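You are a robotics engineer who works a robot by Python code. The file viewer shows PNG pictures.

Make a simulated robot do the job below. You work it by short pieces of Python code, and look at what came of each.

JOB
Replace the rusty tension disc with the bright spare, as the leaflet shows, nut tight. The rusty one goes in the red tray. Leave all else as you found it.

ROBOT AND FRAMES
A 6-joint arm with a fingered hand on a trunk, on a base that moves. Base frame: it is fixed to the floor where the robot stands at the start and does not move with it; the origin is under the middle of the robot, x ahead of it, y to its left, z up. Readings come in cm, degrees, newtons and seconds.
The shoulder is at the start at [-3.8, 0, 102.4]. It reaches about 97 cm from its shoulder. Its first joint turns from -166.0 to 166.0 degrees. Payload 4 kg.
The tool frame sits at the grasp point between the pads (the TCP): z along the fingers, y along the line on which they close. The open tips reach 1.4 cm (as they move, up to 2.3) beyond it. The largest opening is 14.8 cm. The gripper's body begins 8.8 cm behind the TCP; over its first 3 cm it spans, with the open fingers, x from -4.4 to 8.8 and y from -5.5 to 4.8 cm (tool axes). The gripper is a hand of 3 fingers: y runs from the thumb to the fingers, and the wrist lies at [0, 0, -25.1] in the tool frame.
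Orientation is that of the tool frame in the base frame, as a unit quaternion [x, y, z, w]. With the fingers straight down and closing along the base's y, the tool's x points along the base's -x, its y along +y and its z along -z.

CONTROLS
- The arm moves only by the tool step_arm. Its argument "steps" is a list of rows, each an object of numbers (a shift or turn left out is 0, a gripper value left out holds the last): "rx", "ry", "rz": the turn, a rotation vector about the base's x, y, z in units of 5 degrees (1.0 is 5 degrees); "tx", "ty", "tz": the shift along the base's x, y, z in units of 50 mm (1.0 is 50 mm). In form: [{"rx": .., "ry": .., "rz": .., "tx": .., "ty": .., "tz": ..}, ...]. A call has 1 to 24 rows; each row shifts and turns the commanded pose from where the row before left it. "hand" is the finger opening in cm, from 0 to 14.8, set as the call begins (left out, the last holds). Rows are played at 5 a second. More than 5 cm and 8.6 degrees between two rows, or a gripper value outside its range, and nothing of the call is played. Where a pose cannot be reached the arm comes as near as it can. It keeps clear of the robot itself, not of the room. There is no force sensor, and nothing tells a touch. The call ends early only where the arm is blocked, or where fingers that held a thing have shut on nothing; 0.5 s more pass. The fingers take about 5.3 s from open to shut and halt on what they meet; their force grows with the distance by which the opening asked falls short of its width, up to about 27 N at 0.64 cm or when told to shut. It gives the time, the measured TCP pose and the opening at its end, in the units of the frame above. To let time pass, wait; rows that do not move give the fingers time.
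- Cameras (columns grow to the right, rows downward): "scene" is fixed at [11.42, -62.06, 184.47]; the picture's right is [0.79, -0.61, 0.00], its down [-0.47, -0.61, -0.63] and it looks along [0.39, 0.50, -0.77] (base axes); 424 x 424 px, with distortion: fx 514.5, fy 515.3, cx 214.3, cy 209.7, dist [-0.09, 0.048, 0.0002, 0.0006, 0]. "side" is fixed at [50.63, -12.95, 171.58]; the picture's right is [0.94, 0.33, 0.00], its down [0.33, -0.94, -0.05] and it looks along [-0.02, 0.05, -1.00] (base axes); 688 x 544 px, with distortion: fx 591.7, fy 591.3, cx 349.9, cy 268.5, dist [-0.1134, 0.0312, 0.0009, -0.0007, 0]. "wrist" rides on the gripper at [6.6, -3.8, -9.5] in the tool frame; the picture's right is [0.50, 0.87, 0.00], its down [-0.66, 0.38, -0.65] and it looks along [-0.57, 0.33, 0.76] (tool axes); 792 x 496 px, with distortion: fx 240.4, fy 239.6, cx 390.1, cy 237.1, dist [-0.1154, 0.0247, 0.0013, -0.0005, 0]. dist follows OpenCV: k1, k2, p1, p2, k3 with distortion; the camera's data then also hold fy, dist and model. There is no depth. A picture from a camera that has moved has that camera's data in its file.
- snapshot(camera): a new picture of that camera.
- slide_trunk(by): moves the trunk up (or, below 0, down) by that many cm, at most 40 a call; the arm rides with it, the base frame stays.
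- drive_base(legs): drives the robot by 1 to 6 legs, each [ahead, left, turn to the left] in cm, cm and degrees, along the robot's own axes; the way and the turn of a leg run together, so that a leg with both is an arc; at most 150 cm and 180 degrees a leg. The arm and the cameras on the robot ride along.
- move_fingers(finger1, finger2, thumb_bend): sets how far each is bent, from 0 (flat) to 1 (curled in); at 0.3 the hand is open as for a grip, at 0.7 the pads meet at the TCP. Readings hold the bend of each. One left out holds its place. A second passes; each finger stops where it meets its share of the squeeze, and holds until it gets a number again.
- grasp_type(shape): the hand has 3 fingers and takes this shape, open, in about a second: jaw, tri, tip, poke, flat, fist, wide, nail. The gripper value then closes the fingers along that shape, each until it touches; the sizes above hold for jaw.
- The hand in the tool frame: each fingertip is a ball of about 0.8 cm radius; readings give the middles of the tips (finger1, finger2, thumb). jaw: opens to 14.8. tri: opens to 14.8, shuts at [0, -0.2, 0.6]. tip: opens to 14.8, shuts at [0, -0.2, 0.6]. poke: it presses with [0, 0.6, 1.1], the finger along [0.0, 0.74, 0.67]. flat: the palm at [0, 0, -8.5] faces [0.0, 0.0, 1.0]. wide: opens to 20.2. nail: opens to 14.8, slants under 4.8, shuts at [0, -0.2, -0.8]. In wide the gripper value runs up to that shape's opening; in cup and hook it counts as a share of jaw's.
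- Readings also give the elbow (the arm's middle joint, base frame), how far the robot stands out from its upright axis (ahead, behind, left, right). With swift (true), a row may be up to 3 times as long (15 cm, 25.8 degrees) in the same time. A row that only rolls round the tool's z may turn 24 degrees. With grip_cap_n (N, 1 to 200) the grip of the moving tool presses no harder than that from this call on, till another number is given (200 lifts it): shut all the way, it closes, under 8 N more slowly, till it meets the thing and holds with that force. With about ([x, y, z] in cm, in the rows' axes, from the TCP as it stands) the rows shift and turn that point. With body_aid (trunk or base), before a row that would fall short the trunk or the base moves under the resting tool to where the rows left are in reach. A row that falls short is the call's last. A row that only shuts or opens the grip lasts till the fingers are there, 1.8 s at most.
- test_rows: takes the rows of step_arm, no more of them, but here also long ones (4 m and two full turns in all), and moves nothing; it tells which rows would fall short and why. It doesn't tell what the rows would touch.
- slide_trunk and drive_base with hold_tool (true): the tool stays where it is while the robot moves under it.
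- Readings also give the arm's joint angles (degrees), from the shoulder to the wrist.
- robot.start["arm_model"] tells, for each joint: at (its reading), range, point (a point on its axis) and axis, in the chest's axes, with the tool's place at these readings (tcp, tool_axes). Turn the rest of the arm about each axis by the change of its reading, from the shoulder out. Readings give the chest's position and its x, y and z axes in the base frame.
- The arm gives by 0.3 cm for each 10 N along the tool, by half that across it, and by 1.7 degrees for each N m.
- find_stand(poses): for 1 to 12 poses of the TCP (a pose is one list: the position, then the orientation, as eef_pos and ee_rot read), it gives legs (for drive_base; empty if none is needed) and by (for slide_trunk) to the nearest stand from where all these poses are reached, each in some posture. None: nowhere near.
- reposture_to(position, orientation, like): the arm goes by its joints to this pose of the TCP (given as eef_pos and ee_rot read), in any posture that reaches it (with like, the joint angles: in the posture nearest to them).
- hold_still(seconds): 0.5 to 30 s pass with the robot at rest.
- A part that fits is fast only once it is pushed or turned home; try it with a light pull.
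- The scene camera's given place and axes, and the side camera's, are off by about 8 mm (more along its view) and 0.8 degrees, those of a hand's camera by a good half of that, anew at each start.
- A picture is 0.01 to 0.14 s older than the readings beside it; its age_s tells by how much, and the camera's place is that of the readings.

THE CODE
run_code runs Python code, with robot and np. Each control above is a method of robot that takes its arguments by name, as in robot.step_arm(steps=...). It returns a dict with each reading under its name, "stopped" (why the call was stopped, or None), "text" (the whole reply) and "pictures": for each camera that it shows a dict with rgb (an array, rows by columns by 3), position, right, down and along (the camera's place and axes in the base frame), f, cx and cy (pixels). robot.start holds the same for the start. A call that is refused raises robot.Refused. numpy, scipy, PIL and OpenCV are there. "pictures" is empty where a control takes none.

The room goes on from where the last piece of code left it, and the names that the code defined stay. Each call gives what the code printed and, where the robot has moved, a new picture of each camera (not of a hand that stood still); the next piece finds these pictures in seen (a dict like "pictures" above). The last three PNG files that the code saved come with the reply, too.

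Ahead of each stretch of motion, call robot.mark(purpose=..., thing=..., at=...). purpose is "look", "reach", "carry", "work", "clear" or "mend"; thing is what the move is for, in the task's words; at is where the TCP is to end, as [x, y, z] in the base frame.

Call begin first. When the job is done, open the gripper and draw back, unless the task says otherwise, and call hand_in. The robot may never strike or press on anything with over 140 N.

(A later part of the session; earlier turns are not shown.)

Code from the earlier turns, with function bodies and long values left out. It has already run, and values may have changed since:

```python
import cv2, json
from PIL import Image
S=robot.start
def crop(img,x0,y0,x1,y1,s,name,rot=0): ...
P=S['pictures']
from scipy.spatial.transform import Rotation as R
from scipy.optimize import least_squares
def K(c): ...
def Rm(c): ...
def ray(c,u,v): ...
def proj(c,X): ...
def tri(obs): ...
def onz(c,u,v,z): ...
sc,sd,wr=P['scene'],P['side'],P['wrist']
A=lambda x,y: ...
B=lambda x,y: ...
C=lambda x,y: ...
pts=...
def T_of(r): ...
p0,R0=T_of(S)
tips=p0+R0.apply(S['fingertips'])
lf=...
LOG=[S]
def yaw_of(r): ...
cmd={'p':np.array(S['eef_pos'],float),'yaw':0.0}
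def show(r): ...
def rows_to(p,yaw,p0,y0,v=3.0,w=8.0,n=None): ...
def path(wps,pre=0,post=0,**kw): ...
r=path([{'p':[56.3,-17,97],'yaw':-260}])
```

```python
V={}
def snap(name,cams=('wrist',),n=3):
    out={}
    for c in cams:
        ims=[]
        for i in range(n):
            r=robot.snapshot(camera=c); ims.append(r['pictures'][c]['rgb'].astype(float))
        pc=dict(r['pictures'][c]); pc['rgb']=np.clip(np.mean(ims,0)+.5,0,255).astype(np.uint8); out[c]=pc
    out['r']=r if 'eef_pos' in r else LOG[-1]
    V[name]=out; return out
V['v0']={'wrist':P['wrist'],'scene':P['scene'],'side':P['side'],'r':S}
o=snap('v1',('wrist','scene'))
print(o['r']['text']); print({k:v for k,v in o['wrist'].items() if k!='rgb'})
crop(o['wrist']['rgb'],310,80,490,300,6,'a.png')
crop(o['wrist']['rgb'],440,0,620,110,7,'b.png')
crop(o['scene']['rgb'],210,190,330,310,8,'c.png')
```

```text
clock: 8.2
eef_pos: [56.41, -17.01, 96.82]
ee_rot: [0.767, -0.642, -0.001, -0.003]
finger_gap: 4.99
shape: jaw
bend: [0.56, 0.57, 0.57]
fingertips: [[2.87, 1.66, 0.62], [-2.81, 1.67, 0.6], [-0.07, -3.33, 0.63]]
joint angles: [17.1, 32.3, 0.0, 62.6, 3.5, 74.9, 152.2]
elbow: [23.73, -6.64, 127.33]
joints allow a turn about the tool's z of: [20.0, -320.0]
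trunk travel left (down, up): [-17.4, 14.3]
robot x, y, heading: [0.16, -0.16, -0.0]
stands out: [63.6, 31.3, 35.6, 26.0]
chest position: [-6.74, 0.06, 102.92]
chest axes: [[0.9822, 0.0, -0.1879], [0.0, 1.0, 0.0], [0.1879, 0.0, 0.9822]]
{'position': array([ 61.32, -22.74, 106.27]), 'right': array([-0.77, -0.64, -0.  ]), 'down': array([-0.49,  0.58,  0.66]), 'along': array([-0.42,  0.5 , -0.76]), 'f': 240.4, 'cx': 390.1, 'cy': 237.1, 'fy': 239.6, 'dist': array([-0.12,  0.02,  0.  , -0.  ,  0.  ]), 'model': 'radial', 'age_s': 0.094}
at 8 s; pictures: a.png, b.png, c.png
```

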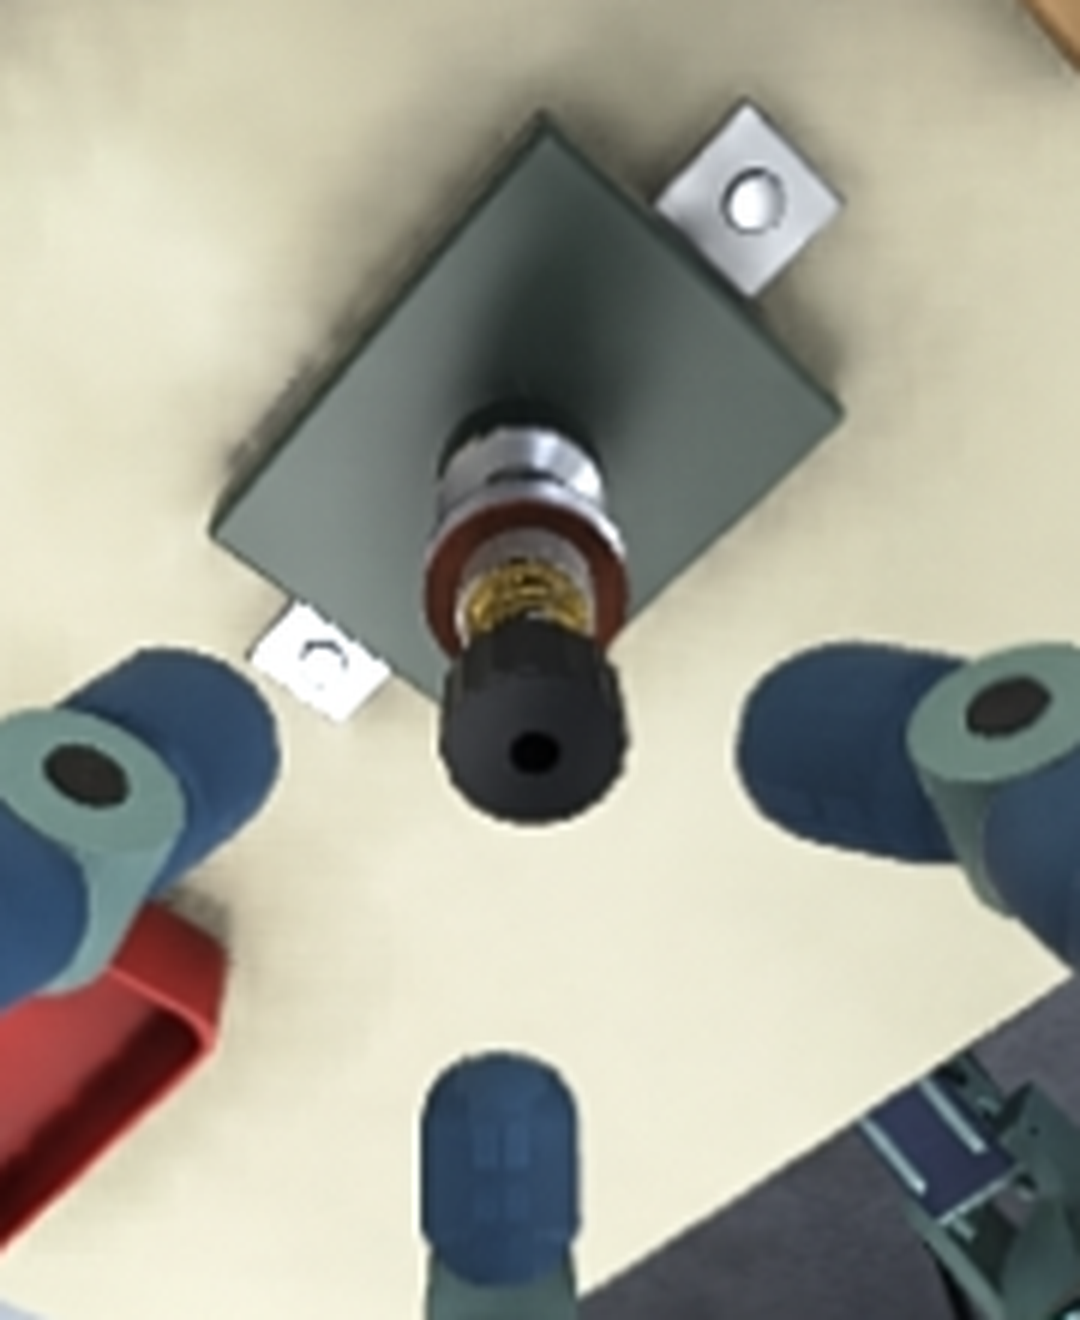

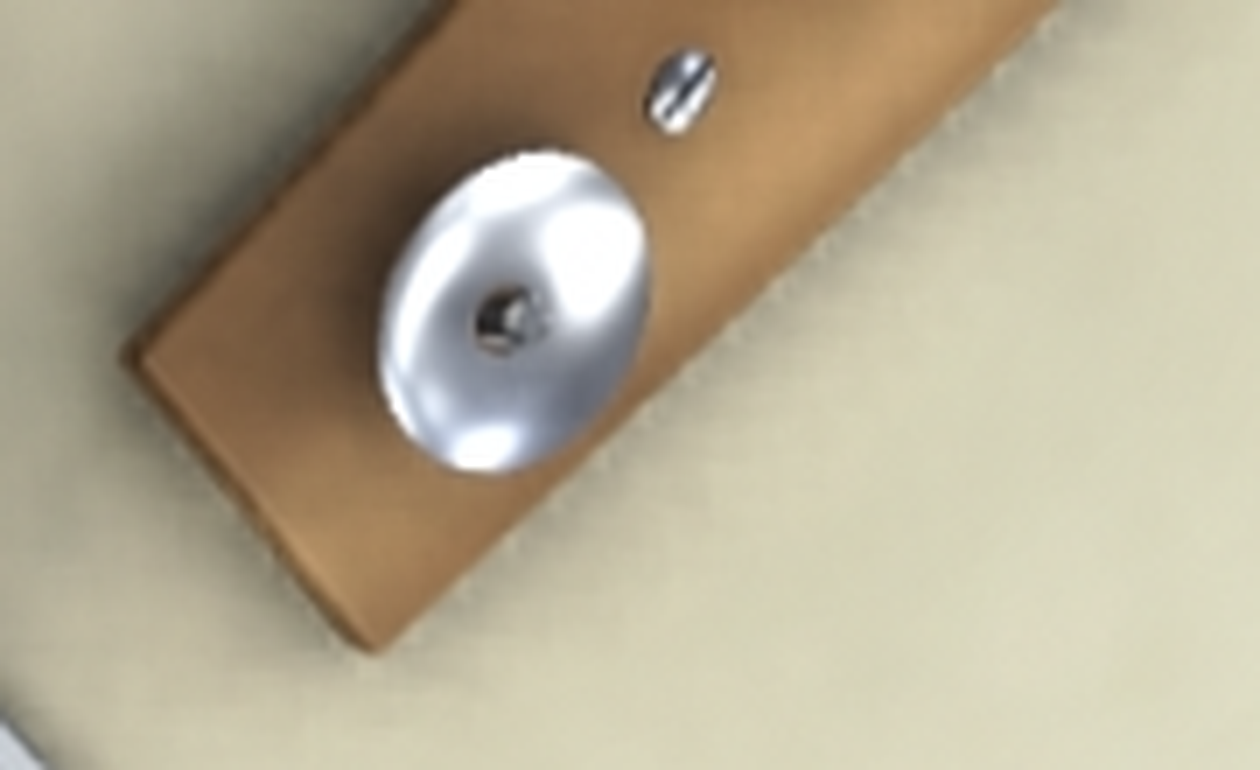

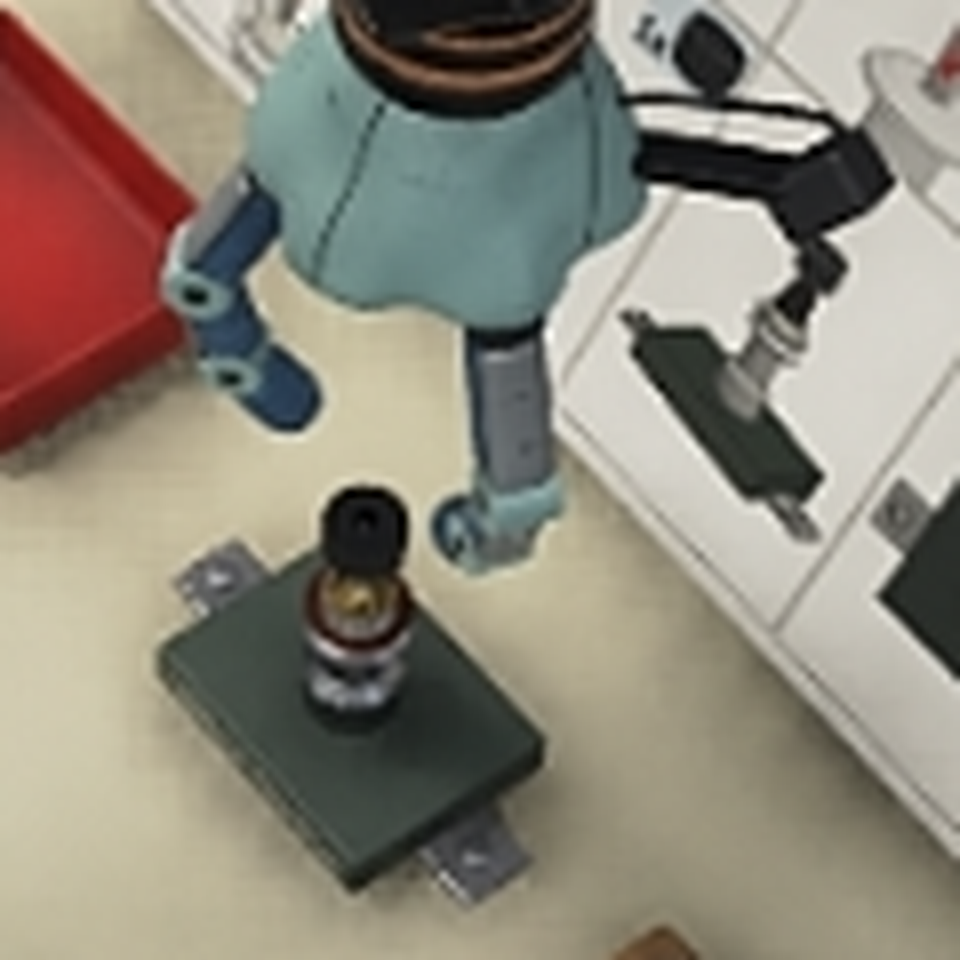

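```python
def corr(c,x):
    c=dict(c);M=Rm(c);c['position']=np.array(c['position'])+M.T@x[:3]
    M2=R.from_rotvec(np.radians(x[3:6])).as_matrix()@M
    c['right'],c['down'],c['along']=M2;return c
OBS=[] # name,view,cam,u,v,sigma
def add(name,view,cam,u,v,s=0.5): OBS.append((name,view,cam,u,v,s))
for k,ol in pts.items():
    if k=='spare': continue
    for c,u,v in ol:
        add(k,'v0','scene' if c is sc else 'side' if c is sd else 'wrist',u,v,1.5 if k=='tcorner' else 0.8 if k[:2] in('c_','b_') else 0.4)
a=lambda x,y:(310+x/6-.5,80+y/6-.5); b=lambda x,y:(440+x/7-.5,y/7-.5)
for k,uv,s in [('nut',a(535,751),.4),('scr1',a(324,660),.5),('scr2',a(755,202),.4),('c_fr',a(545,130),.8),('c_nr',a(841,418),.8),('c_fl',a(215,535),.8),('bs1',b(682,92),.4),('b_fl',b(138,360),.8),('b_nl',b(380,652),.8),('tcorner',(372,319),1.5)]:
    add(k,'v1','wrist',*uv,s)
FIX={}
def tipw(view,i):
    p,Rr=T_of(V[view]['r']); FIX[f'{view}t{i}']=p+Rr.apply(V[view]['r']['fingertips'][i]); return f'{view}t{i}'
add(tipw('v1',0),'v1','wrist',*a(838,745),3);add(tipw('v1',2),'v1','wrist',*a(178,750),3);add(tipw('v1',1),'v1','wrist',*a(500,1128),3)
add(tipw('v1',1),'v1','scene',210+288/8-.5,190+398/8-.5,1)
add(tipw('v0',0),'v0','scene',50+214/8-.5,110+585/8-.5,1);add(tipw('v0',1),'v0','scene',50+680/8-.5,110+342/8-.5,1);add(tipw('v0',2),'v0','scene',50+698/8-.5,110+742/8-.5,1)
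add(tipw('v0',1),'v0','side',200+940/5-.5,365/5-.5,1);add(tipw('v0',2),'v0','side',200+472/5-.5,757/5-.5,1)
CAL={'scene':np.zeros(6),'side':np.zeros(6),'wrist':np.zeros(6)};PT={};VC={}
EXTRA=[]
def cam(view,c='wrist'):
    cc=corr(V[view][c],CAL[c])
    if c=='wrist' and view in VC: cc=corr(cc,VC[view])
    return cc
def BA(verbose=True):
    names=sorted({o[0] for o in OBS if o[0] not in FIX and sum(q[0]==o[0] for q in OBS)>1})
    obs=[o for o in OBS if o[0] in names or o[0] in FIX]
    views=sorted({o[1] for o in obs if o[2]=='wrist'})
    X0=[tri([(cam(o[1],o[2]),o[3],o[4]) for o in obs if o[0]==n])[0] for n in names]
    x0=np.concatenate([CAL['scene'],CAL['side'],CAL['wrist'],np.zeros(6*len(views)),np.ravel(X0)])
    grp={}
    for o in obs: grp.setdefault((o[1],o[2]),[]).append(o)
    def unpack(x):
        cal={'scene':x[:6],'side':x[6:12],'wrist':x[12:18]}
        vc={v:x[18+6*i:24+6*i] for i,v in enumerate(views)}
        pt=dict(zip(names,x[18+6*len(views):].reshape(-1,3)));pt.update(FIX);return cal,vc,pt
    def f(x,rep=False):
        cal,vc,pt=unpack(x);res=[]
        for (v,c),ol in grp.items():
            cc=corr(V[v][c],cal[c])
            if c=='wrist': cc=corr(cc,vc[v])
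            e=proj(cc,[pt[o[0]] for o in ol])-np.array([o[3:5] for o in ol])
            if rep: print(v,c,{o[0]:tuple(np.round(q,1).tolist()) for o,q in zip(ol,e)})
            res.append((e/np.array([[o[5]] for o in ol])).ravel())
        res+= [cal['scene']/[.7,.7,1.3,.7,.7,.7],cal['side']/[.7,.7,1.3,.7,.7,.7],cal['wrist']/[.4,.4,.8,.45,.45,.45]]
        res+= [vc[v]/[.03,.03,.03,.08,.08,.08] for v in views]
        for g in EXTRA: res.append(np.atleast_1d(g(pt)))
        return np.concatenate(res)
    s=least_squares(f,x0,loss='soft_l1',f_scale=2)
    cal,vc,pt=unpack(s.x);CAL.update(cal);VC.update(vc);PT.update(pt)
    sdv=np.sqrt(np.diag(np.linalg.inv(s.jac.T@s.jac)));c2,_,p2=unpack(sdv)
    if verbose: f(s.x,True)
    print('cost',s.cost)
    for k in cal: print(k,cal[k],'+-',c2[k])
    for n in names: print(n,pt[n],'+-',p2[n])
EXTRA.append(lambda p:[(p['scr1'][2]-p['scr2'][2])/.02,(p['bs1'][2]-p['bs2'][2])/.02,(p['peg2'][2]-p['peg3'][2])/.02,*(((p['scr1']+p['scr2'])/2-p['nut'])[:2]/.05),*[(p[k][2]-p['c_nl'][2])/.03 for k in('c_nr','c_fr','c_fl')]])
BA()
```

```text
v0 scene {'nut': (-0.3, 0.0), 'scr1': (0.6, -0.2), 'scr2': (0.2, -0.1), 'c_nl': (-0.3, -0.1), 'c_nr': (-0.1, -0.2), 'c_fr': (-0.1, 0.3), 'peg2': (-0.1, -0.1), 'peg3': (0.1, 0.1), 'bs1': (-0.1, -0.1), 'bs2': (-0.0, 0.1), 'b_nl': (-0.3, 0.6), 'b_fl': (-0.4, 0.1), 'tcorner': (-2.0, 1.0), 'v0t0': (0.7, 0.1), 'v0t1': (-0.3, 0.4), 'v0t2': (-0.3, -0.1)}
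v0 side {'nut': (0.0, 0.1), 'scr1': (0.3, 0.0), 'scr2': (0.1, 0.2), 'c_nl': (0.1, 0.1), 'c_nr': (0.1, -0.2), 'c_fr': (-0.0, -0.4), 'c_fl': (-0.6, -0.2), 'peg2': (-0.0, 0.1), 'peg3': (0.0, -0.1), 'bs1': (-0.1, -0.1), 'bs2': (0.0, -0.0), 'b_nl': (-0.4, -0.1), 'b_fl': (-0.5, -0.2), 'tcorner': (-1.2, 0.5), 'v0t1': (-0.6, -0.0), 'v0t2': (0.9, -0.6)}
v0 wrist {'nut': (-0.1, -0.1), 'scr1': (0.1, -0.2), 'scr2': (0.4, 0.1), 'c_nl': (-0.0, -0.1), 'c_nr': (-0.2, 0.1), 'c_fl': (0.0, 0.2), 'b_nl': (-0.4, 0.0), 'b_fl': (-0.0, 0.3), 'tcorner': (-0.7, 0.3)}
v1 wrist {'nut': (-0.0, -0.0), 'scr1': (0.1, 0.5), 'scr2': (0.2, 0.1), 'c_fr': (-0.0, -0.3), 'c_nr': (0.2, -0.0), 'c_fl': (-0.3, -0.2), 'bs1': (0.0, -0.1), 'b_fl': (-0.0, -0.2), 'b_nl': (-1.0, -0.1), 'tcorner': (-3.9, 0.3), 'v1t0': (-2.2, 1.0), 'v1t2': (1.6, 1.6), 'v1t1': (1.6, -1.0)}
v1 scene {'v1t1': (0.7, 0.3)}
cost 17.913306533897906
scene [-0.66  0.24  1.95  0.03  0.63 -0.08] +- [0.6  0.55 0.46 0.28 0.3  0.22]
side [ 0.33 -0.5   0.56 -0.21 -0.03 -0.25] +- [0.37 0.39 0.32 0.27 0.26 0.21]
wrist [-0.17 -0.43 -1.5   0.05 -0.17 -0.37] +- [0.11 0.11 0.21 0.22 0.18 0.2 ]
b_fl [ 57.57 -27.14  82.81] +- [0.13 0.14 0.22]
b_nl [ 52.69 -27.06  82.65] +- [0.13 0.14 0.21]
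bs1 [ 55.   -33.05  83.03] +- [0.14 0.15 0.22]
bs2 [ 54.93 -39.1   83.03] +- [0.16 0.17 0.22]
c_fl [ 58.84 -12.1   83.19] +- [0.1  0.1  0.19]
c_fr [ 58.71 -20.89  83.19] +- [0.12 0.12 0.19]
c_nl [ 52.07 -11.91  83.19] +- [0.11 0.11 0.19]
c_nr [ 51.85 -20.74  83.18] +- [0.11 0.12 0.19]
nut [ 55.36 -16.4   91.93] +- [0.09 0.1  0.17]
peg2 [ 54.98 -36.07  84.7 ] +- [0.15 0.16 0.26]
peg3 [ 54.87 -42.15  84.71] +- [0.17 0.18 0.26]
scr1 [ 55.47 -10.7   82.21] +- [0.08 0.09 0.18]
scr2 [ 55.22 -22.16  82.22] +- [0.11 0.11 0.18]
tcorner [36.84 13.81 81.32] +- [0.17 0.22 0.42]
at 8 s; pictures: none, as the robot has not moved
```

```python
def circ(c,r,n=72,ax=None):
    t=np.linspace(0,2*np.pi,n,endpoint=False);Q=np.c_[r*np.cos(t),r*np.sin(t),0*t]
    if ax is not None: Q=R.from_rotvec(np.radians([ax[0],ax[1],0])).apply(Q)
    return np.array(c)+Q
COL=[(0,255,0),(255,0,255),(0,255,255),(255,255,0),(255,80,0),(0,100,255),(255,255,255),(255,0,0)]
def over(c,box,s,name,circs=(),gamma=1.0,grid=False):
    x0,y0,x1,y1=box
    im=np.array(Image.fromarray(c['rgb'][y0:y1,x0:x1]).resize((int((x1-x0)*s),int((y1-y0)*s)),Image.BICUBIC))
    im=(255*(im/255.)**gamma).astype(np.uint8)
    for i,q in enumerate(circs):
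        for u,v in proj(c,q):
            cv2.circle(im,(int(round((u+.5-x0)*s)),int(round((v+.5-y0)*s))),1,COL[i%8],-1)
    Image.fromarray(im).save(name)
ax=PT['nut'][:2]
cs=[circ([*ax,91.93],1.15),circ([*ax,90.4],1.15),circ([*ax,87.9],1.55),circ([*ax,87.2],1.55),circ([*ax,88.6],1.0),circ([*ax,91.93],.3)]
over(cam('v1'),(370,140,430,225),14,'a.png',cs,.7)
over(cam('v0'),(90,130,180,190),14,'b.png',cs,.7)
over(cam('v0','scene'),(238,245,272,288),22,'c.png',cs,.7)
```

```text
at 8 s; pictures: a.png, b.png, c.png
```

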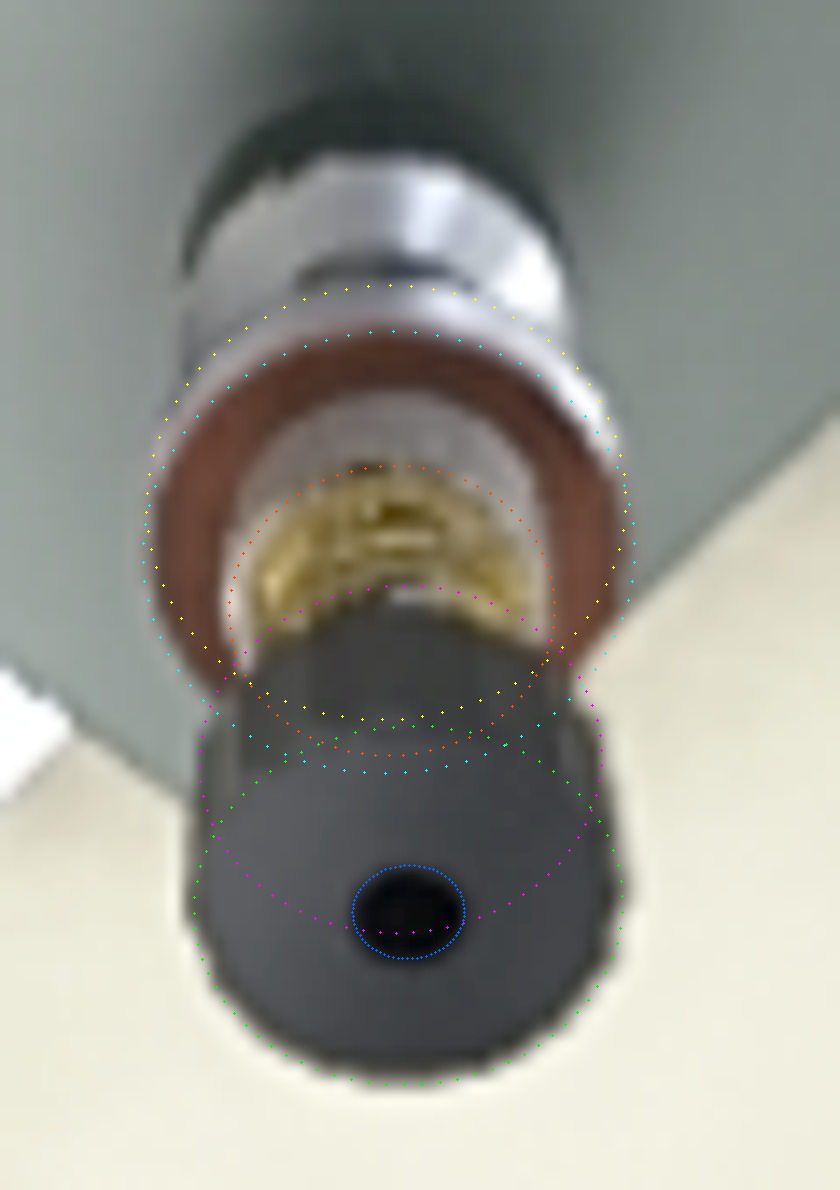

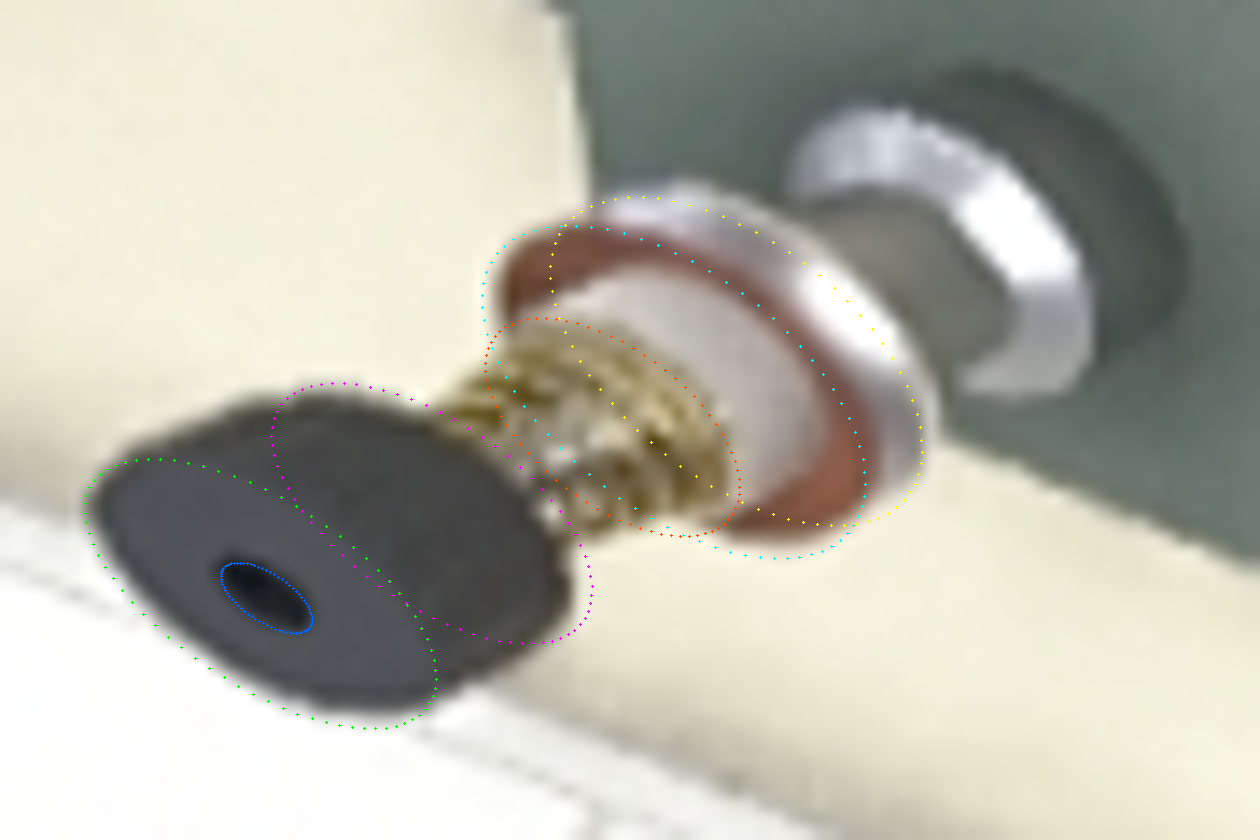

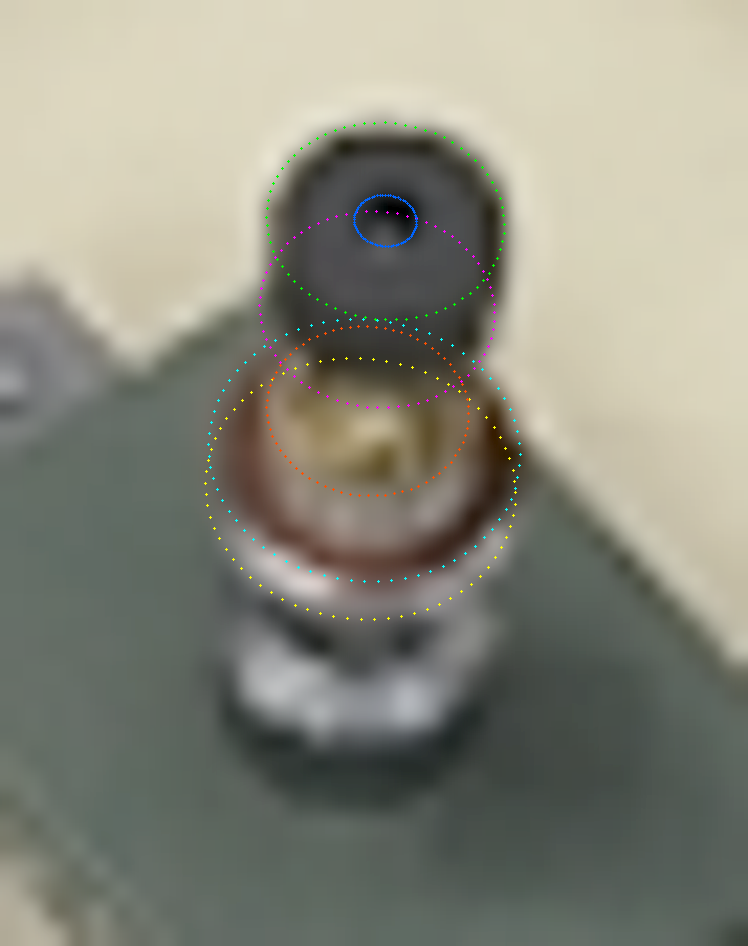

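```python
def off(): return np.array(LOG[-1]['eef_pos'])-cmd['p']
robot.mark(purpose='reach',thing='nut',at=[55.36,-16.4,91.87])
o_=off()
r=path([{'p':np.array([55.36,-16.4,94.5])-o_,'yaw':-270,'n':3},{'p':np.array([55.36,-16.4,91.87])-o_,'yaw':-272,'n':3}],hand=3.6)
o=snap('v2',('wrist','scene'))
cs=[circ([*ax,91.93],1.15),circ([*ax,90.55],1.15),circ([*ax,87.8],1.5),circ([*ax,87.05],1.5),circ([*ax,88.55],1.0),circ([*ax,91.93],.3)]
over(cam('v2'),(310,90,480,300),6,'a.png',cs,.7)
```

```text
# 4 t 9.9 pos [55.09, -16.56, 91.77] cmd [ 55.25 -16.39  92.05] yaw 88.2/-272.0 zax [0.08 0.24] gap 3.56 stop None
   tips [[2.21, 1.36, 0.45], [-2.21, 1.28, 0.53], [-0.05, -2.53, 0.66]] bend [0.61, 0.6, 0.6] J [16.6, 32.2, 0.0, 71.2, 3.6, 66.4, 164.1] chest [-6.75, 0.06, 102.92]
at 10 s; pictures: scene, wrist, side, a.png
```

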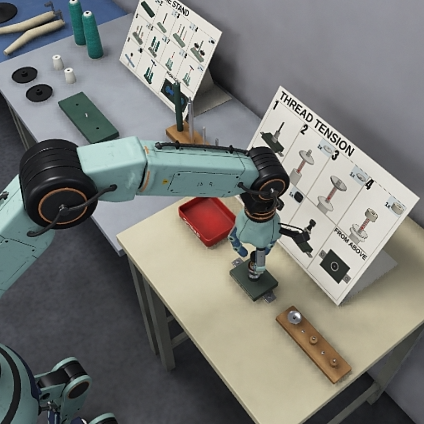

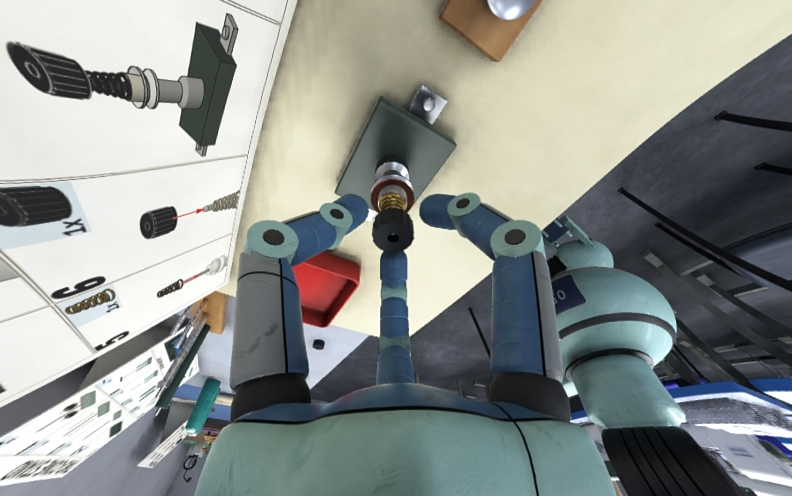

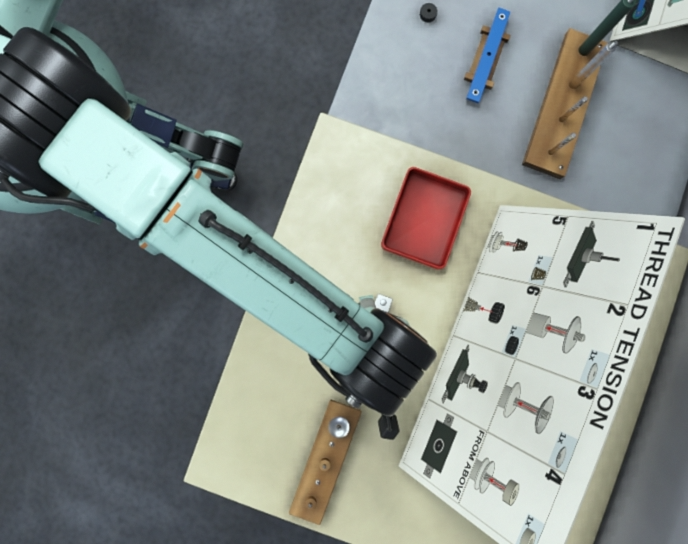

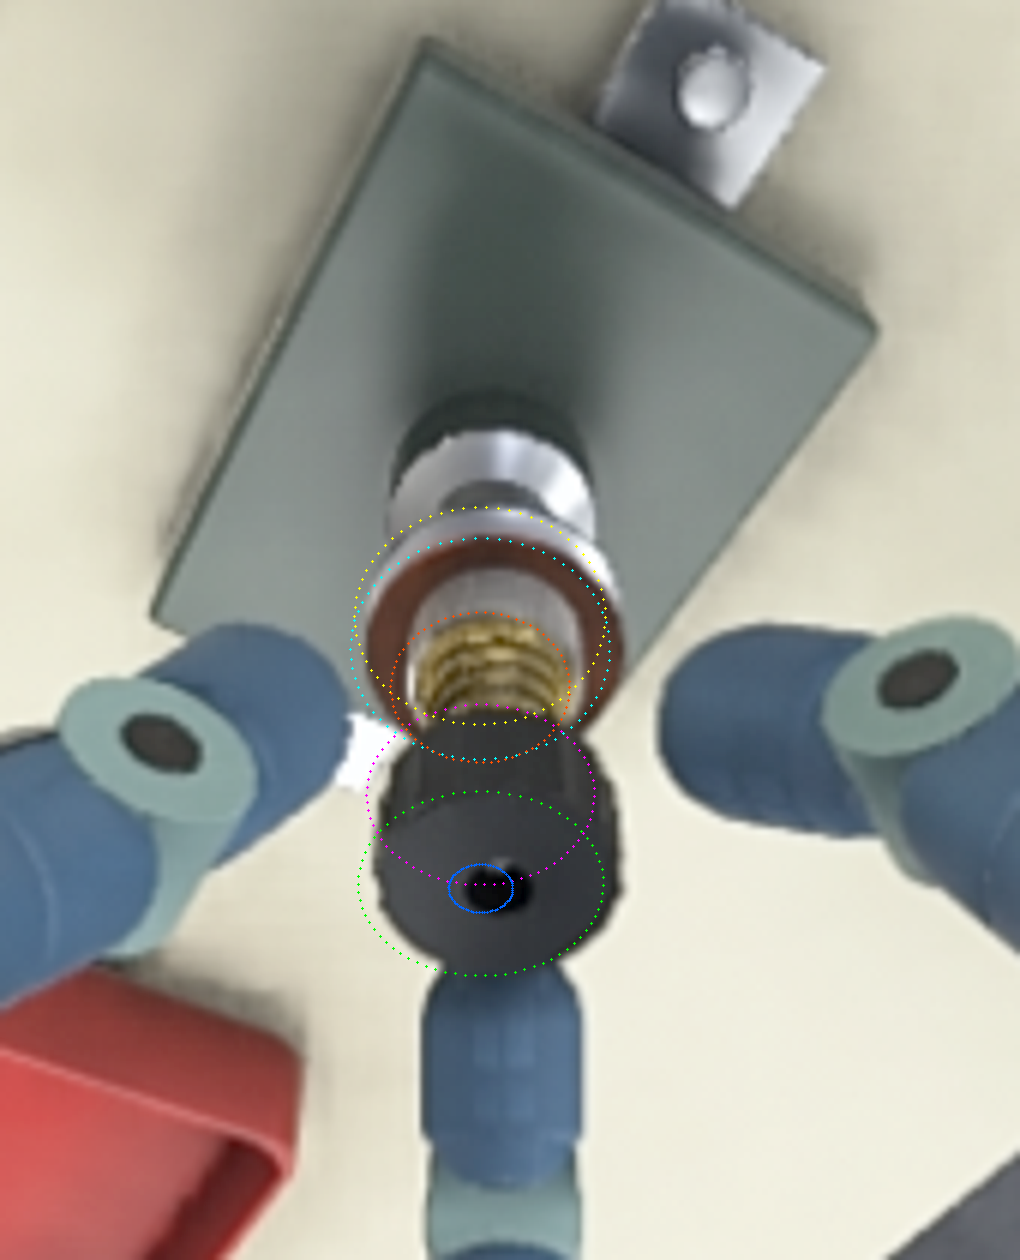

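```python
RD=R.from_quat([0,1,0,0])
def Rcmd(yaw): return R.from_euler('z',yaw,degrees=True)*RD
V['v0']['cmd']=(np.array([39.0,10.38,104.31])+[0,0,.18],0.);V['v1']['cmd']=(np.array([56.3,-17,97.]),-260.);V['v2']['cmd']=(cmd['p'].copy(),cmd['yaw'])
# nominal mount
mp=[];mr=[]
for v in ('v0','v1','v2'):
    p,Rr=T_of(V[v]['r']);c=V[v]['wrist'];mp.append(Rr.inv().apply(c['position']-p));mr.append(Rm(c)@Rr.as_matrix())
MP=np.mean(mp,0);u_,_,vt_=np.linalg.svd(np.mean(mr,0));MR=u_@vt_;print(np.array(mp))
def wcam(p,Rr,base,cal=None):
    c=dict(base);c['position']=p+Rr.apply(MP);c['right'],c['down'],c['along']=MR@Rr.as_matrix().T
    return corr(c,CAL['wrist'] if cal is None else cal)
VC={}
def pose(view,d=None):
    p,y=V[view]['cmd'];d=VC.get(view,np.zeros(6)) if d is None else d
    return p+d[:3],R.from_rotvec(np.radians(d[3:]))*Rcmd(y)
def cam(view,c='wrist'):
    if view=='tool': return wcam(np.zeros(3),R.identity(),V['v0']['wrist'])
    if c!='wrist': return corr(V[view][c],CAL[c])
    return wcam(*pose(view),V[view][c])
def snap(name,cams=('wrist',),n=2):
    out={}
    for c in cams:
        ims=[]
        for i in range(n):
            r=robot.snapshot(camera=c); ims.append(r['pictures'][c]['rgb'].astype(float))
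        pc=dict(r['pictures'][c]); pc['rgb']=np.clip(np.mean(ims,0)+.5,0,255).astype(np.uint8); out[c]=pc
    out['r']=r;out['cmd']=(cmd['p'].copy(),cmd['yaw']);V[name]=out; return out
TIP={k:(k[:2],np.array(V[k[:2]]['r']['fingertips'][int(k[-1])])) for k in FIX}
def tipt(gap,i): 
    a_=np.radians([30,150,270][i]);return np.array([(gap/2+.8)*np.cos(a_),(gap/2+.8)*np.sin(a_),.6])
for k in list(TIP): TIP[k]=(k[:2],tipt(V[k[:2]]['r']['finger_gap'],int(k[-1])))
def BA(verbose=True):
    names=sorted({o[0] for o in OBS if o[0] not in TIP and sum(q[0]==o[0] for q in OBS)>1})
    obs=[o for o in OBS if o[0] in names or o[0] in TIP]
    views=sorted({o[1] for o in obs if o[2]=='wrist'})
    X0=[PT[n] if n in PT else tri([(cam(o[1],o[2]),o[3],o[4]) for o in obs if o[0]==n])[0] for n in names]
    x0=np.concatenate([CAL['scene'],CAL['side'],CAL['wrist'],np.ravel([VC.get(v,np.zeros(6)) for v in views]),np.ravel(X0),np.zeros(3)])
    grp={}
    for o in obs: grp.setdefault((o[1],o[2]),[]).append(o)
    def unpack(x):
        cal={'scene':x[:6],'side':x[6:12],'wrist':x[12:18]}
        vc={v:x[18+6*i:24+6*i] for i,v in enumerate(views)}
        pt=dict(zip(names,x[18+6*len(views):-3].reshape(-1,3)));return cal,vc,pt
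    def f(x,rep=False):
        cal,vc,pt=unpack(x);res=[];ps={v:pose(v,vc[v]) for v in views}
        for k,(v,t) in TIP.items(): pt[k]=ps[v][0]+ps[v][1].apply(t)
        for (v,c),ol in grp.items():
            cc=wcam(*ps[v],V[v][c],cal[c]) if c=='wrist' else corr(V[v][c],cal[c])
            e=proj(cc,[pt[o[0]] for o in ol])-np.array([o[3:5] for o in ol])
            if rep: print(v,c,{o[0]:tuple(np.round(q,1).tolist()) for o,q in zip(ol,e)})
            res.append((e/np.array([[o[5]] for o in ol])).ravel())
        res+= [cal['scene']/[.7,.7,1.5,.7,.7,.7],cal['side']/[.7,.7,1.5,.7,.7,.7],cal['wrist']/[.4,.4,1.,.45,.45,.45]]
        for v in views:
            pr,Rr=T_of(V[v]['r'])
            res+=[vc[v]/([.05,.05,.05,.2,.2,.15] if v!='v0' else [.2,.2,.2,.3,.3,.3]),(ps[v][0]+x[-3:]-pr)/.09,np.degrees((ps[v][1]*Rr.inv()).as_rotvec())/.13]
        for g in EXTRA: res.append(np.atleast_1d(g(pt)))
        return np.concatenate(res)
    s=least_squares(f,x0,loss='soft_l1',f_scale=2,max_nfev=30)
    cal,vc,pt=unpack(s.x);CAL.update(cal);VC.update(vc);PT.update(pt)
    sdv=np.sqrt(np.diag(np.linalg.inv(s.jac.T@s.jac)));c2,_,p2=unpack(sdv)
    if verbose: f(s.x,True)
    print('cost',s.cost,'bias',s.x[-3:])
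    for k in cal: print(k,cal[k],'+-',c2[k])
    for v in views: print(v,vc[v])
    for n in names: print(n,pt[n],'+-',p2[n])
a=lambda x,y:(310+x/6-.5,90+y/6-.5)
for k,uv,s in [('nut',a(498,889),.4),('scr2',a(713,90),.5),('c_fr',a(424,60),.8),('c_nr',a(877,335),.8),('c_fl',a(152,620),.8),('b_nl',(498.5,61.5),1.2)]:
    add(k,'v2','wrist',*uv,s)
for i,uv in enumerate([a(760,725),a(502,1030),a(249,724)]):
    TIP[f'v2t{i}']=('v2',tipt(3.56,i));add(f'v2t{i}','v2','wrist',*uv,2.5)
BA()
p,Rr=pose('v2');print('nut rel TCP',PT['nut']-p)
```

```text
[[ 6.5  -3.76 -9.44]
 [ 6.45 -3.86 -9.47]
 [ 6.48 -3.91 -9.51]]
v0 scene {'nut': (-0.2, 0.0), 'scr1': (0.7, -0.2), 'scr2': (0.2, -0.1), 'c_nl': (-0.2, -0.1), 'c_nr': (-0.0, -0.2), 'c_fr': (-0.2, 0.3), 'peg2': (-0.1, -0.0), 'peg3': (0.0, 0.0), 'bs1': (-0.2, -0.1), 'bs2': (-0.0, 0.0), 'b_nl': (-0.4, 0.5), 'b_fl': (-0.4, 0.1), 'tcorner': (-1.8, 1.0), 'v0t0': (0.3, -0.1), 'v0t1': (-0.2, 0.6), 'v0t2': (-0.4, -0.0)}
v0 side {'nut': (0.1, 0.1), 'scr1': (0.3, 0.1), 'scr2': (0.1, 0.2), 'c_nl': (0.1, 0.1), 'c_nr': (0.1, -0.2), 'c_fr': (-0.2, -0.4), 'c_fl': (-0.6, -0.2), 'peg2': (-0.0, 0.1), 'peg3': (0.0, -0.0), 'bs1': (-0.1, -0.1), 'bs2': (0.0, 0.0), 'b_nl': (-0.4, -0.2), 'b_fl': (-0.5, -0.2), 'tcorner': (-1.0, 0.5), 'v0t1': (-0.7, 0.1), 'v0t2': (0.7, -0.8)}
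v0 wrist {'nut': (-0.1, -0.2), 'scr1': (0.1, -0.2), 'scr2': (0.4, 0.1), 'c_nl': (-0.0, -0.1), 'c_nr': (-0.2, 0.1), 'c_fl': (0.1, 0.2), 'b_nl': (-0.5, -0.0), 'b_fl': (-0.0, 0.4), 'tcorner': (-0.6, 0.1)}
v1 wrist {'nut': (-0.1, 0.0), 'scr1': (0.1, 0.6), 'scr2': (0.2, 0.1), 'c_fr': (0.2, -0.1), 'c_nr': (0.2, 0.0), 'c_fl': (-0.3, -0.1), 'bs1': (0.0, -0.1), 'b_fl': (-0.0, -0.2), 'b_nl': (-0.9, 0.1), 'tcorner': (-3.9, 0.3), 'v1t0': (-2.3, 1.3), 'v1t2': (1.9, 1.3), 'v1t1': (0.8, -0.3)}
v1 scene {'v1t1': (0.7, 0.1)}
v2 wrist {'nut': (0.1, -0.0), 'scr2': (0.1, -0.0), 'c_fr': (-0.3, -0.1), 'c_nr': (-0.0, 0.0), 'c_fl': (0.1, -0.1), 'b_nl': (-0.5, -0.4), 'v2t0': (-1.4, 0.1), 'v2t1': (0.5, -1.4), 'v2t2': (2.1, 0.9)}
cost 24.61674078168749 bias [-0.01 -0.06 -0.21]
scene [-0.77  0.21  2.2   0.    0.62 -0.12] +- [0.62 0.54 0.49 0.28 0.31 0.23]
side [ 0.24 -0.53  0.71 -0.22 -0.07 -0.32] +- [0.37 0.39 0.35 0.27 0.26 0.22]
wrist [-0.16 -0.42 -1.39  0.02 -0.11 -0.39] +- [0.09 0.08 0.19 0.22 0.19 0.2 ]
v0 [-0.    0.01 -0.01  0.15  0.04 -0.02]
v1 [ 0.03  0.04  0.03  0.3  -0.09  0.07]
v2 [-0.03 -0.05 -0.02  0.16 -0.07  0.14]
b_fl [ 57.46 -27.05  83.05] +- [0.12 0.13 0.2 ]
b_nl [ 52.59 -26.95  82.91] +- [0.12 0.13 0.19]
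bs1 [ 54.89 -32.92  83.27] +- [0.13 0.14 0.2 ]
bs2 [ 54.82 -38.94  83.27] +- [0.15 0.16 0.2 ]
c_fl [ 58.74 -12.06  83.44] +- [0.09 0.1  0.17]
c_fr [ 58.58 -20.83  83.44] +- [0.1  0.11 0.17]
c_nl [ 52.01 -11.87  83.44] +- [0.11 0.12 0.16]
c_nr [ 51.77 -20.66  83.43] +- [0.1  0.11 0.16]
nut [ 55.28 -16.35  92.14] +- [0.08 0.09 0.15]
peg2 [ 54.87 -35.94  84.93] +- [0.14 0.15 0.24]
peg3 [ 54.76 -41.99  84.93] +- [0.16 0.17 0.24]
scr1 [ 55.4  -10.67  82.46] +- [0.08 0.09 0.16]
scr2 [ 55.13 -22.08  82.46] +- [0.1  0.11 0.16]
tcorner [36.89 13.77 81.55] +- [0.19 0.24 0.41]
nut rel TCP [0.05 0.08 0.11]
at 10 s; pictures: none, as the robot has not moved
```

```python
robot.mark(purpose='work',thing='nut',at=[55.28,-16.34,92.05])
r=path([{'p':[55.28,-16.34,92.05]}],post=3,hand=1.5)
o=snap('v3')
r=path([{'yaw':-162,'w':16}])
o=snap('v4')
def stack(dz=0):
    ax=PT['nut'][:2];z=PT['nut'][2]
    return [circ([*ax,z+dz],1.15),circ([*ax,z-1.38+dz],1.15),circ([*ax,z-4.13],1.5),circ([*ax,z-4.88],1.5),circ([*ax,z-3.38],1.0),circ([*ax,z+dz],.3)]
over(cam('v3'),(310,90,480,300),6,'a.png',stack(),.7)
over(cam('v4'),(310,90,480,300),6,'b.png',stack(),.7)
```

```text
# 5 t 11.4 pos [55.32, -16.4, 91.7] cmd [ 55.28 -16.34  92.05] yaw 88.2/-272.0 zax [0.08 0.24] gap 2.59 stop None
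   tips [[1.27, 0.68, 0.36], [-1.28, 0.65, 0.3], [0.04, -1.7, 0.44]] bend [0.67, 0.67, 0.64] J [16.6, 32.2, 0.0, 71.2, 3.6, 66.3, 164.1] chest [-6.71, 0.05, 102.92]
# 6 t 13.2 pos [55.11, -16.55, 91.75] cmd [ 55.28 -16.34  92.05] yaw -161.8/-162.0 zax [-0.11 -0.02] gap 2.63 stop None
   tips [[1.43, 0.9, 0.44], [-1.25, 0.56, 0.3], [-0.01, -1.56, 0.31]] bend [0.66, 0.69, 0.63] J [16.6, 32.0, 0.0, 71.6, 3.3, 66.1, 54.2] chest [-6.74, 0.02, 102.92]
at 13 s; pictures: scene, wrist, side, a.png, b.png
```

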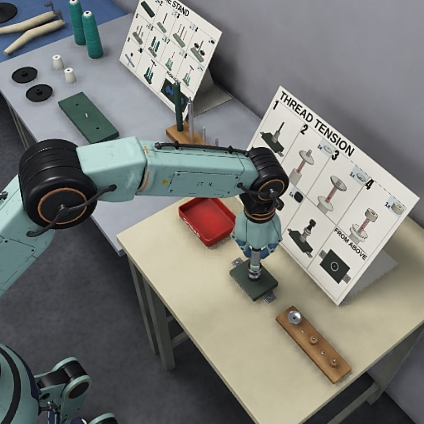

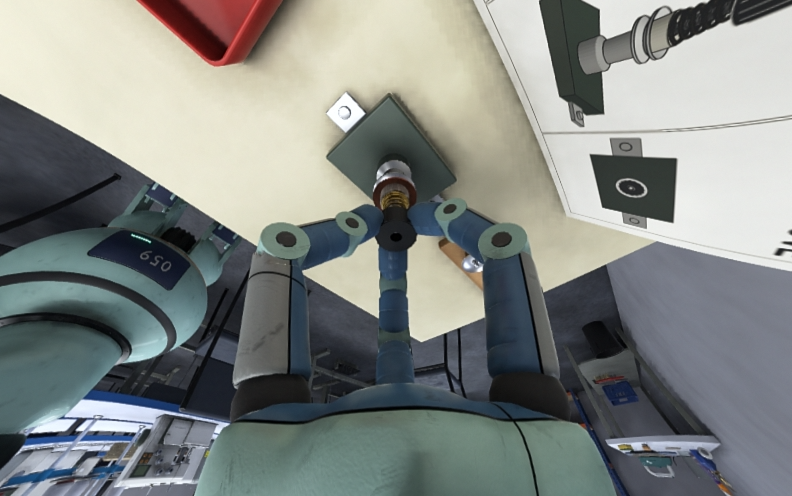

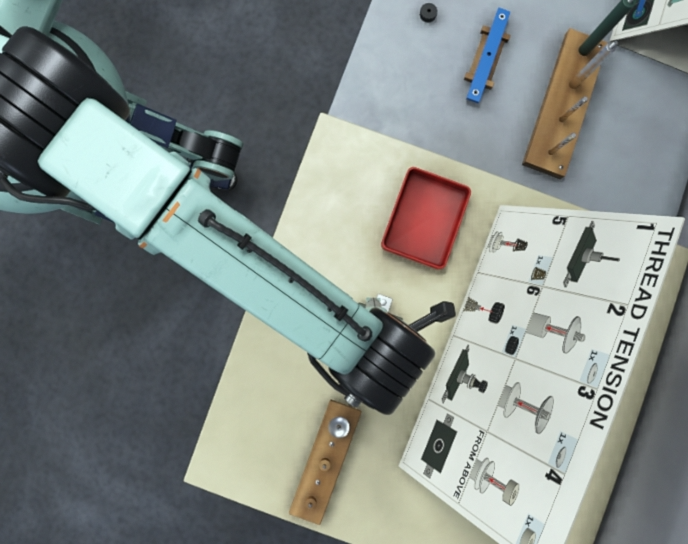

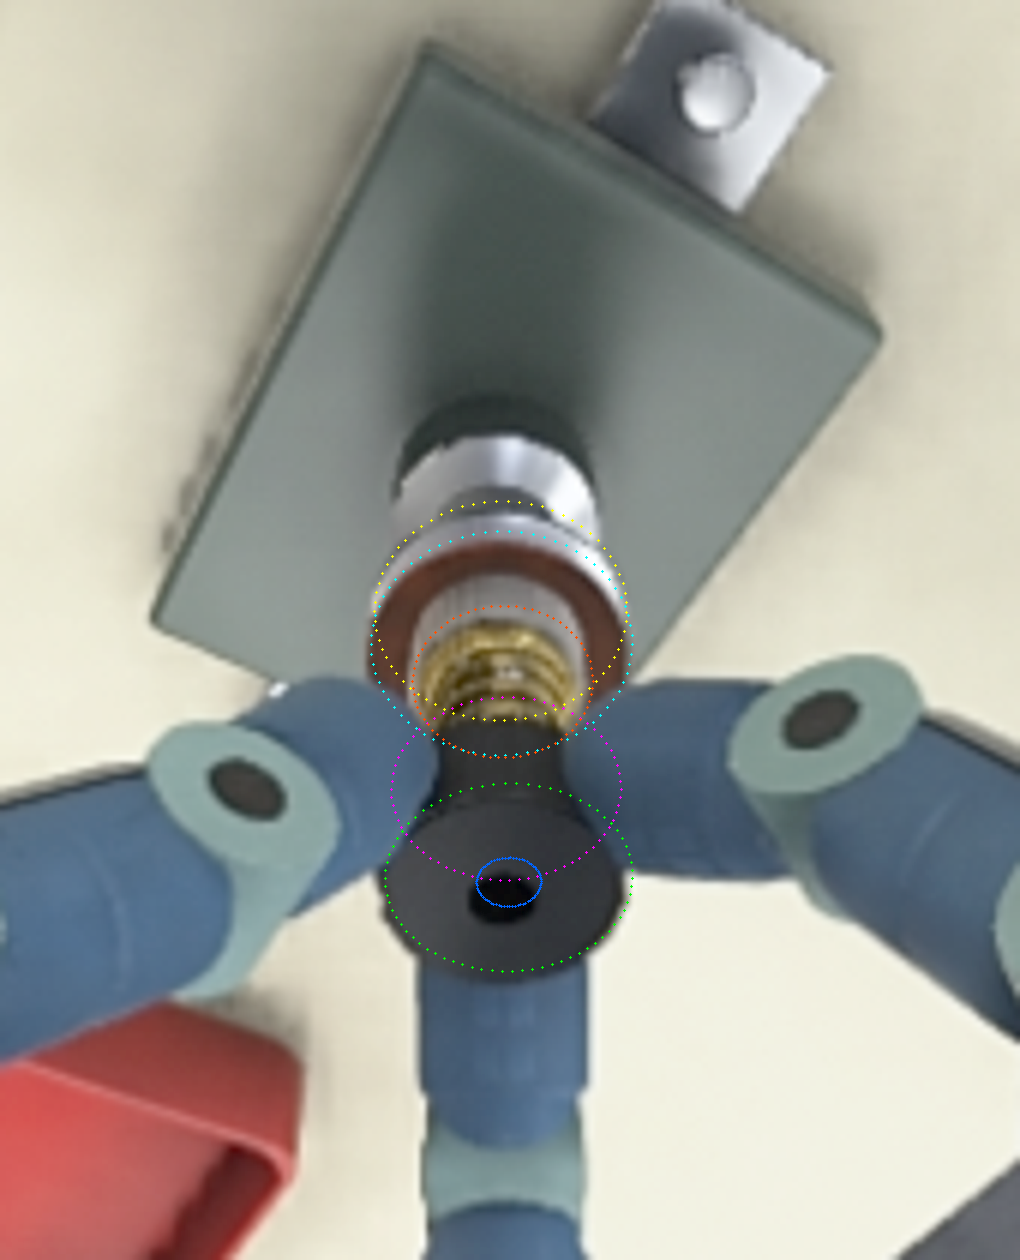

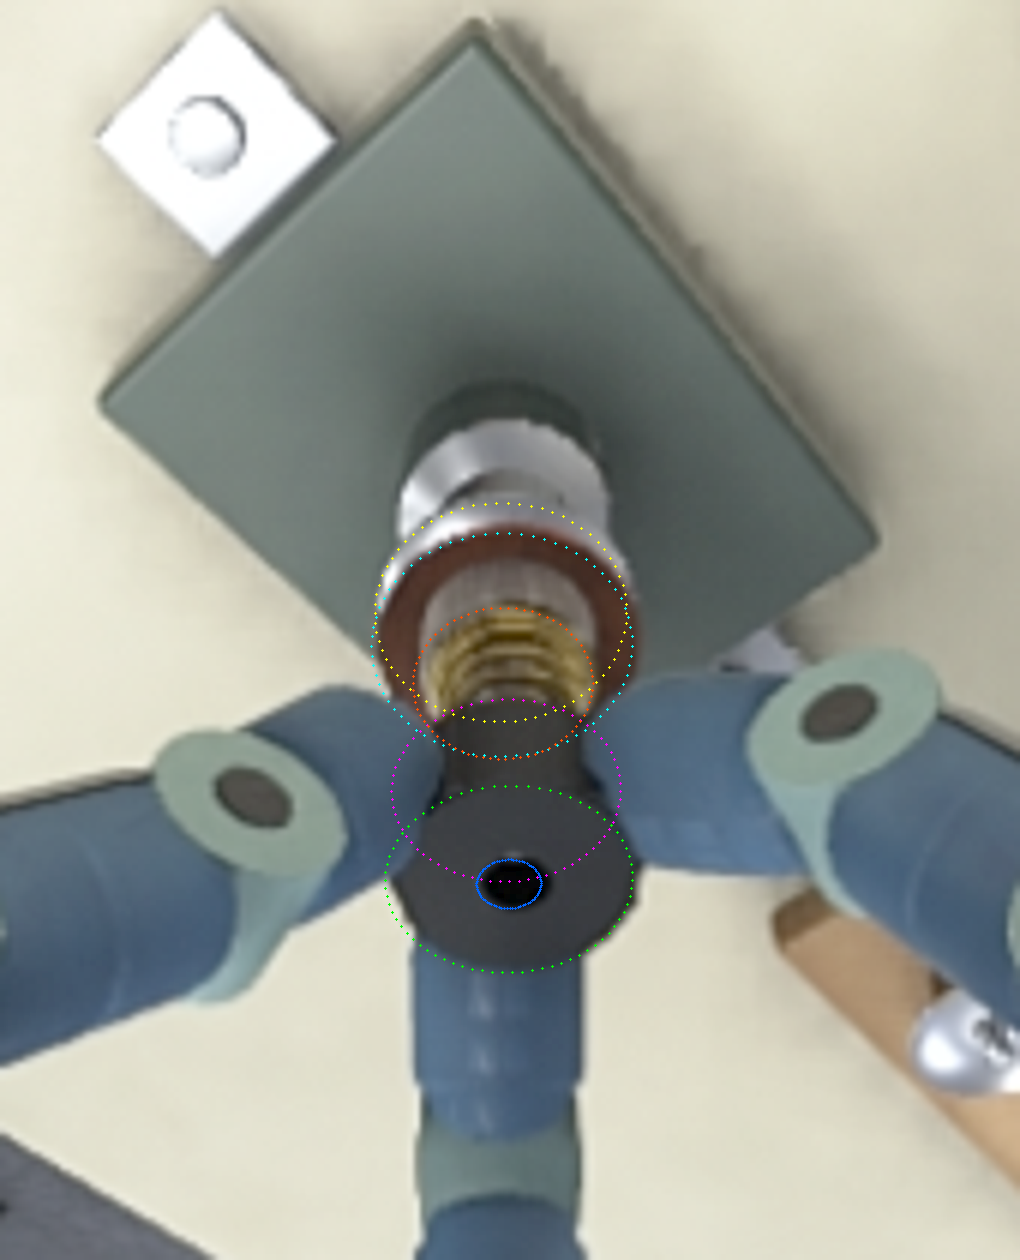

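```python
r=path([{'yaw':-52,'w':19}])
o=snap('v5')
r=path([{'yaw':58,'w':19}])
o=snap('v6',('wrist','scene'))
over(cam('v5'),(310,80,480,290),6,'a.png',stack(),.7)
over(cam('v6'),(310,80,480,290),6,'b.png',stack(),.7)
over(cam('v6','scene'),(220,220,300,300),12,'c.png',[],.7)
```

```text
# 7 t 14.8 pos [55.43, -16.52, 91.94] cmd [ 55.28 -16.34  92.05] yaw -52.0/-52.0 zax [0.26 0.  ] gap 2.53 stop None
   tips [[1.49, 0.8, 0.46], [-1.21, 0.64, 0.27], [-0.01, -1.56, 0.31]] bend [0.66, 0.69, 0.64] J [16.6, 32.2, 0.0, 71.0, 3.4, 66.1, -55.8] chest [-6.69, -0.04, 103.02]
# 8 t 16.4 pos [55.46, -16.27, 91.85] cmd [ 55.28 -16.34  92.05] yaw 58.1/58.0 zax [-0.11  0.2 ] gap 2.62 stop None
   tips [[1.44, 0.69, 0.32], [-1.07, 0.72, 0.3], [-0.02, -1.59, 0.36]] bend [0.66, 0.69, 0.64] J [16.4, 32.4, 0.0, 70.7, 3.5, 66.7, -165.6] chest [-6.84, 0.09, 102.89]
at 16 s; pictures: scene, wrist, side, a.png, b.png, c.png
```

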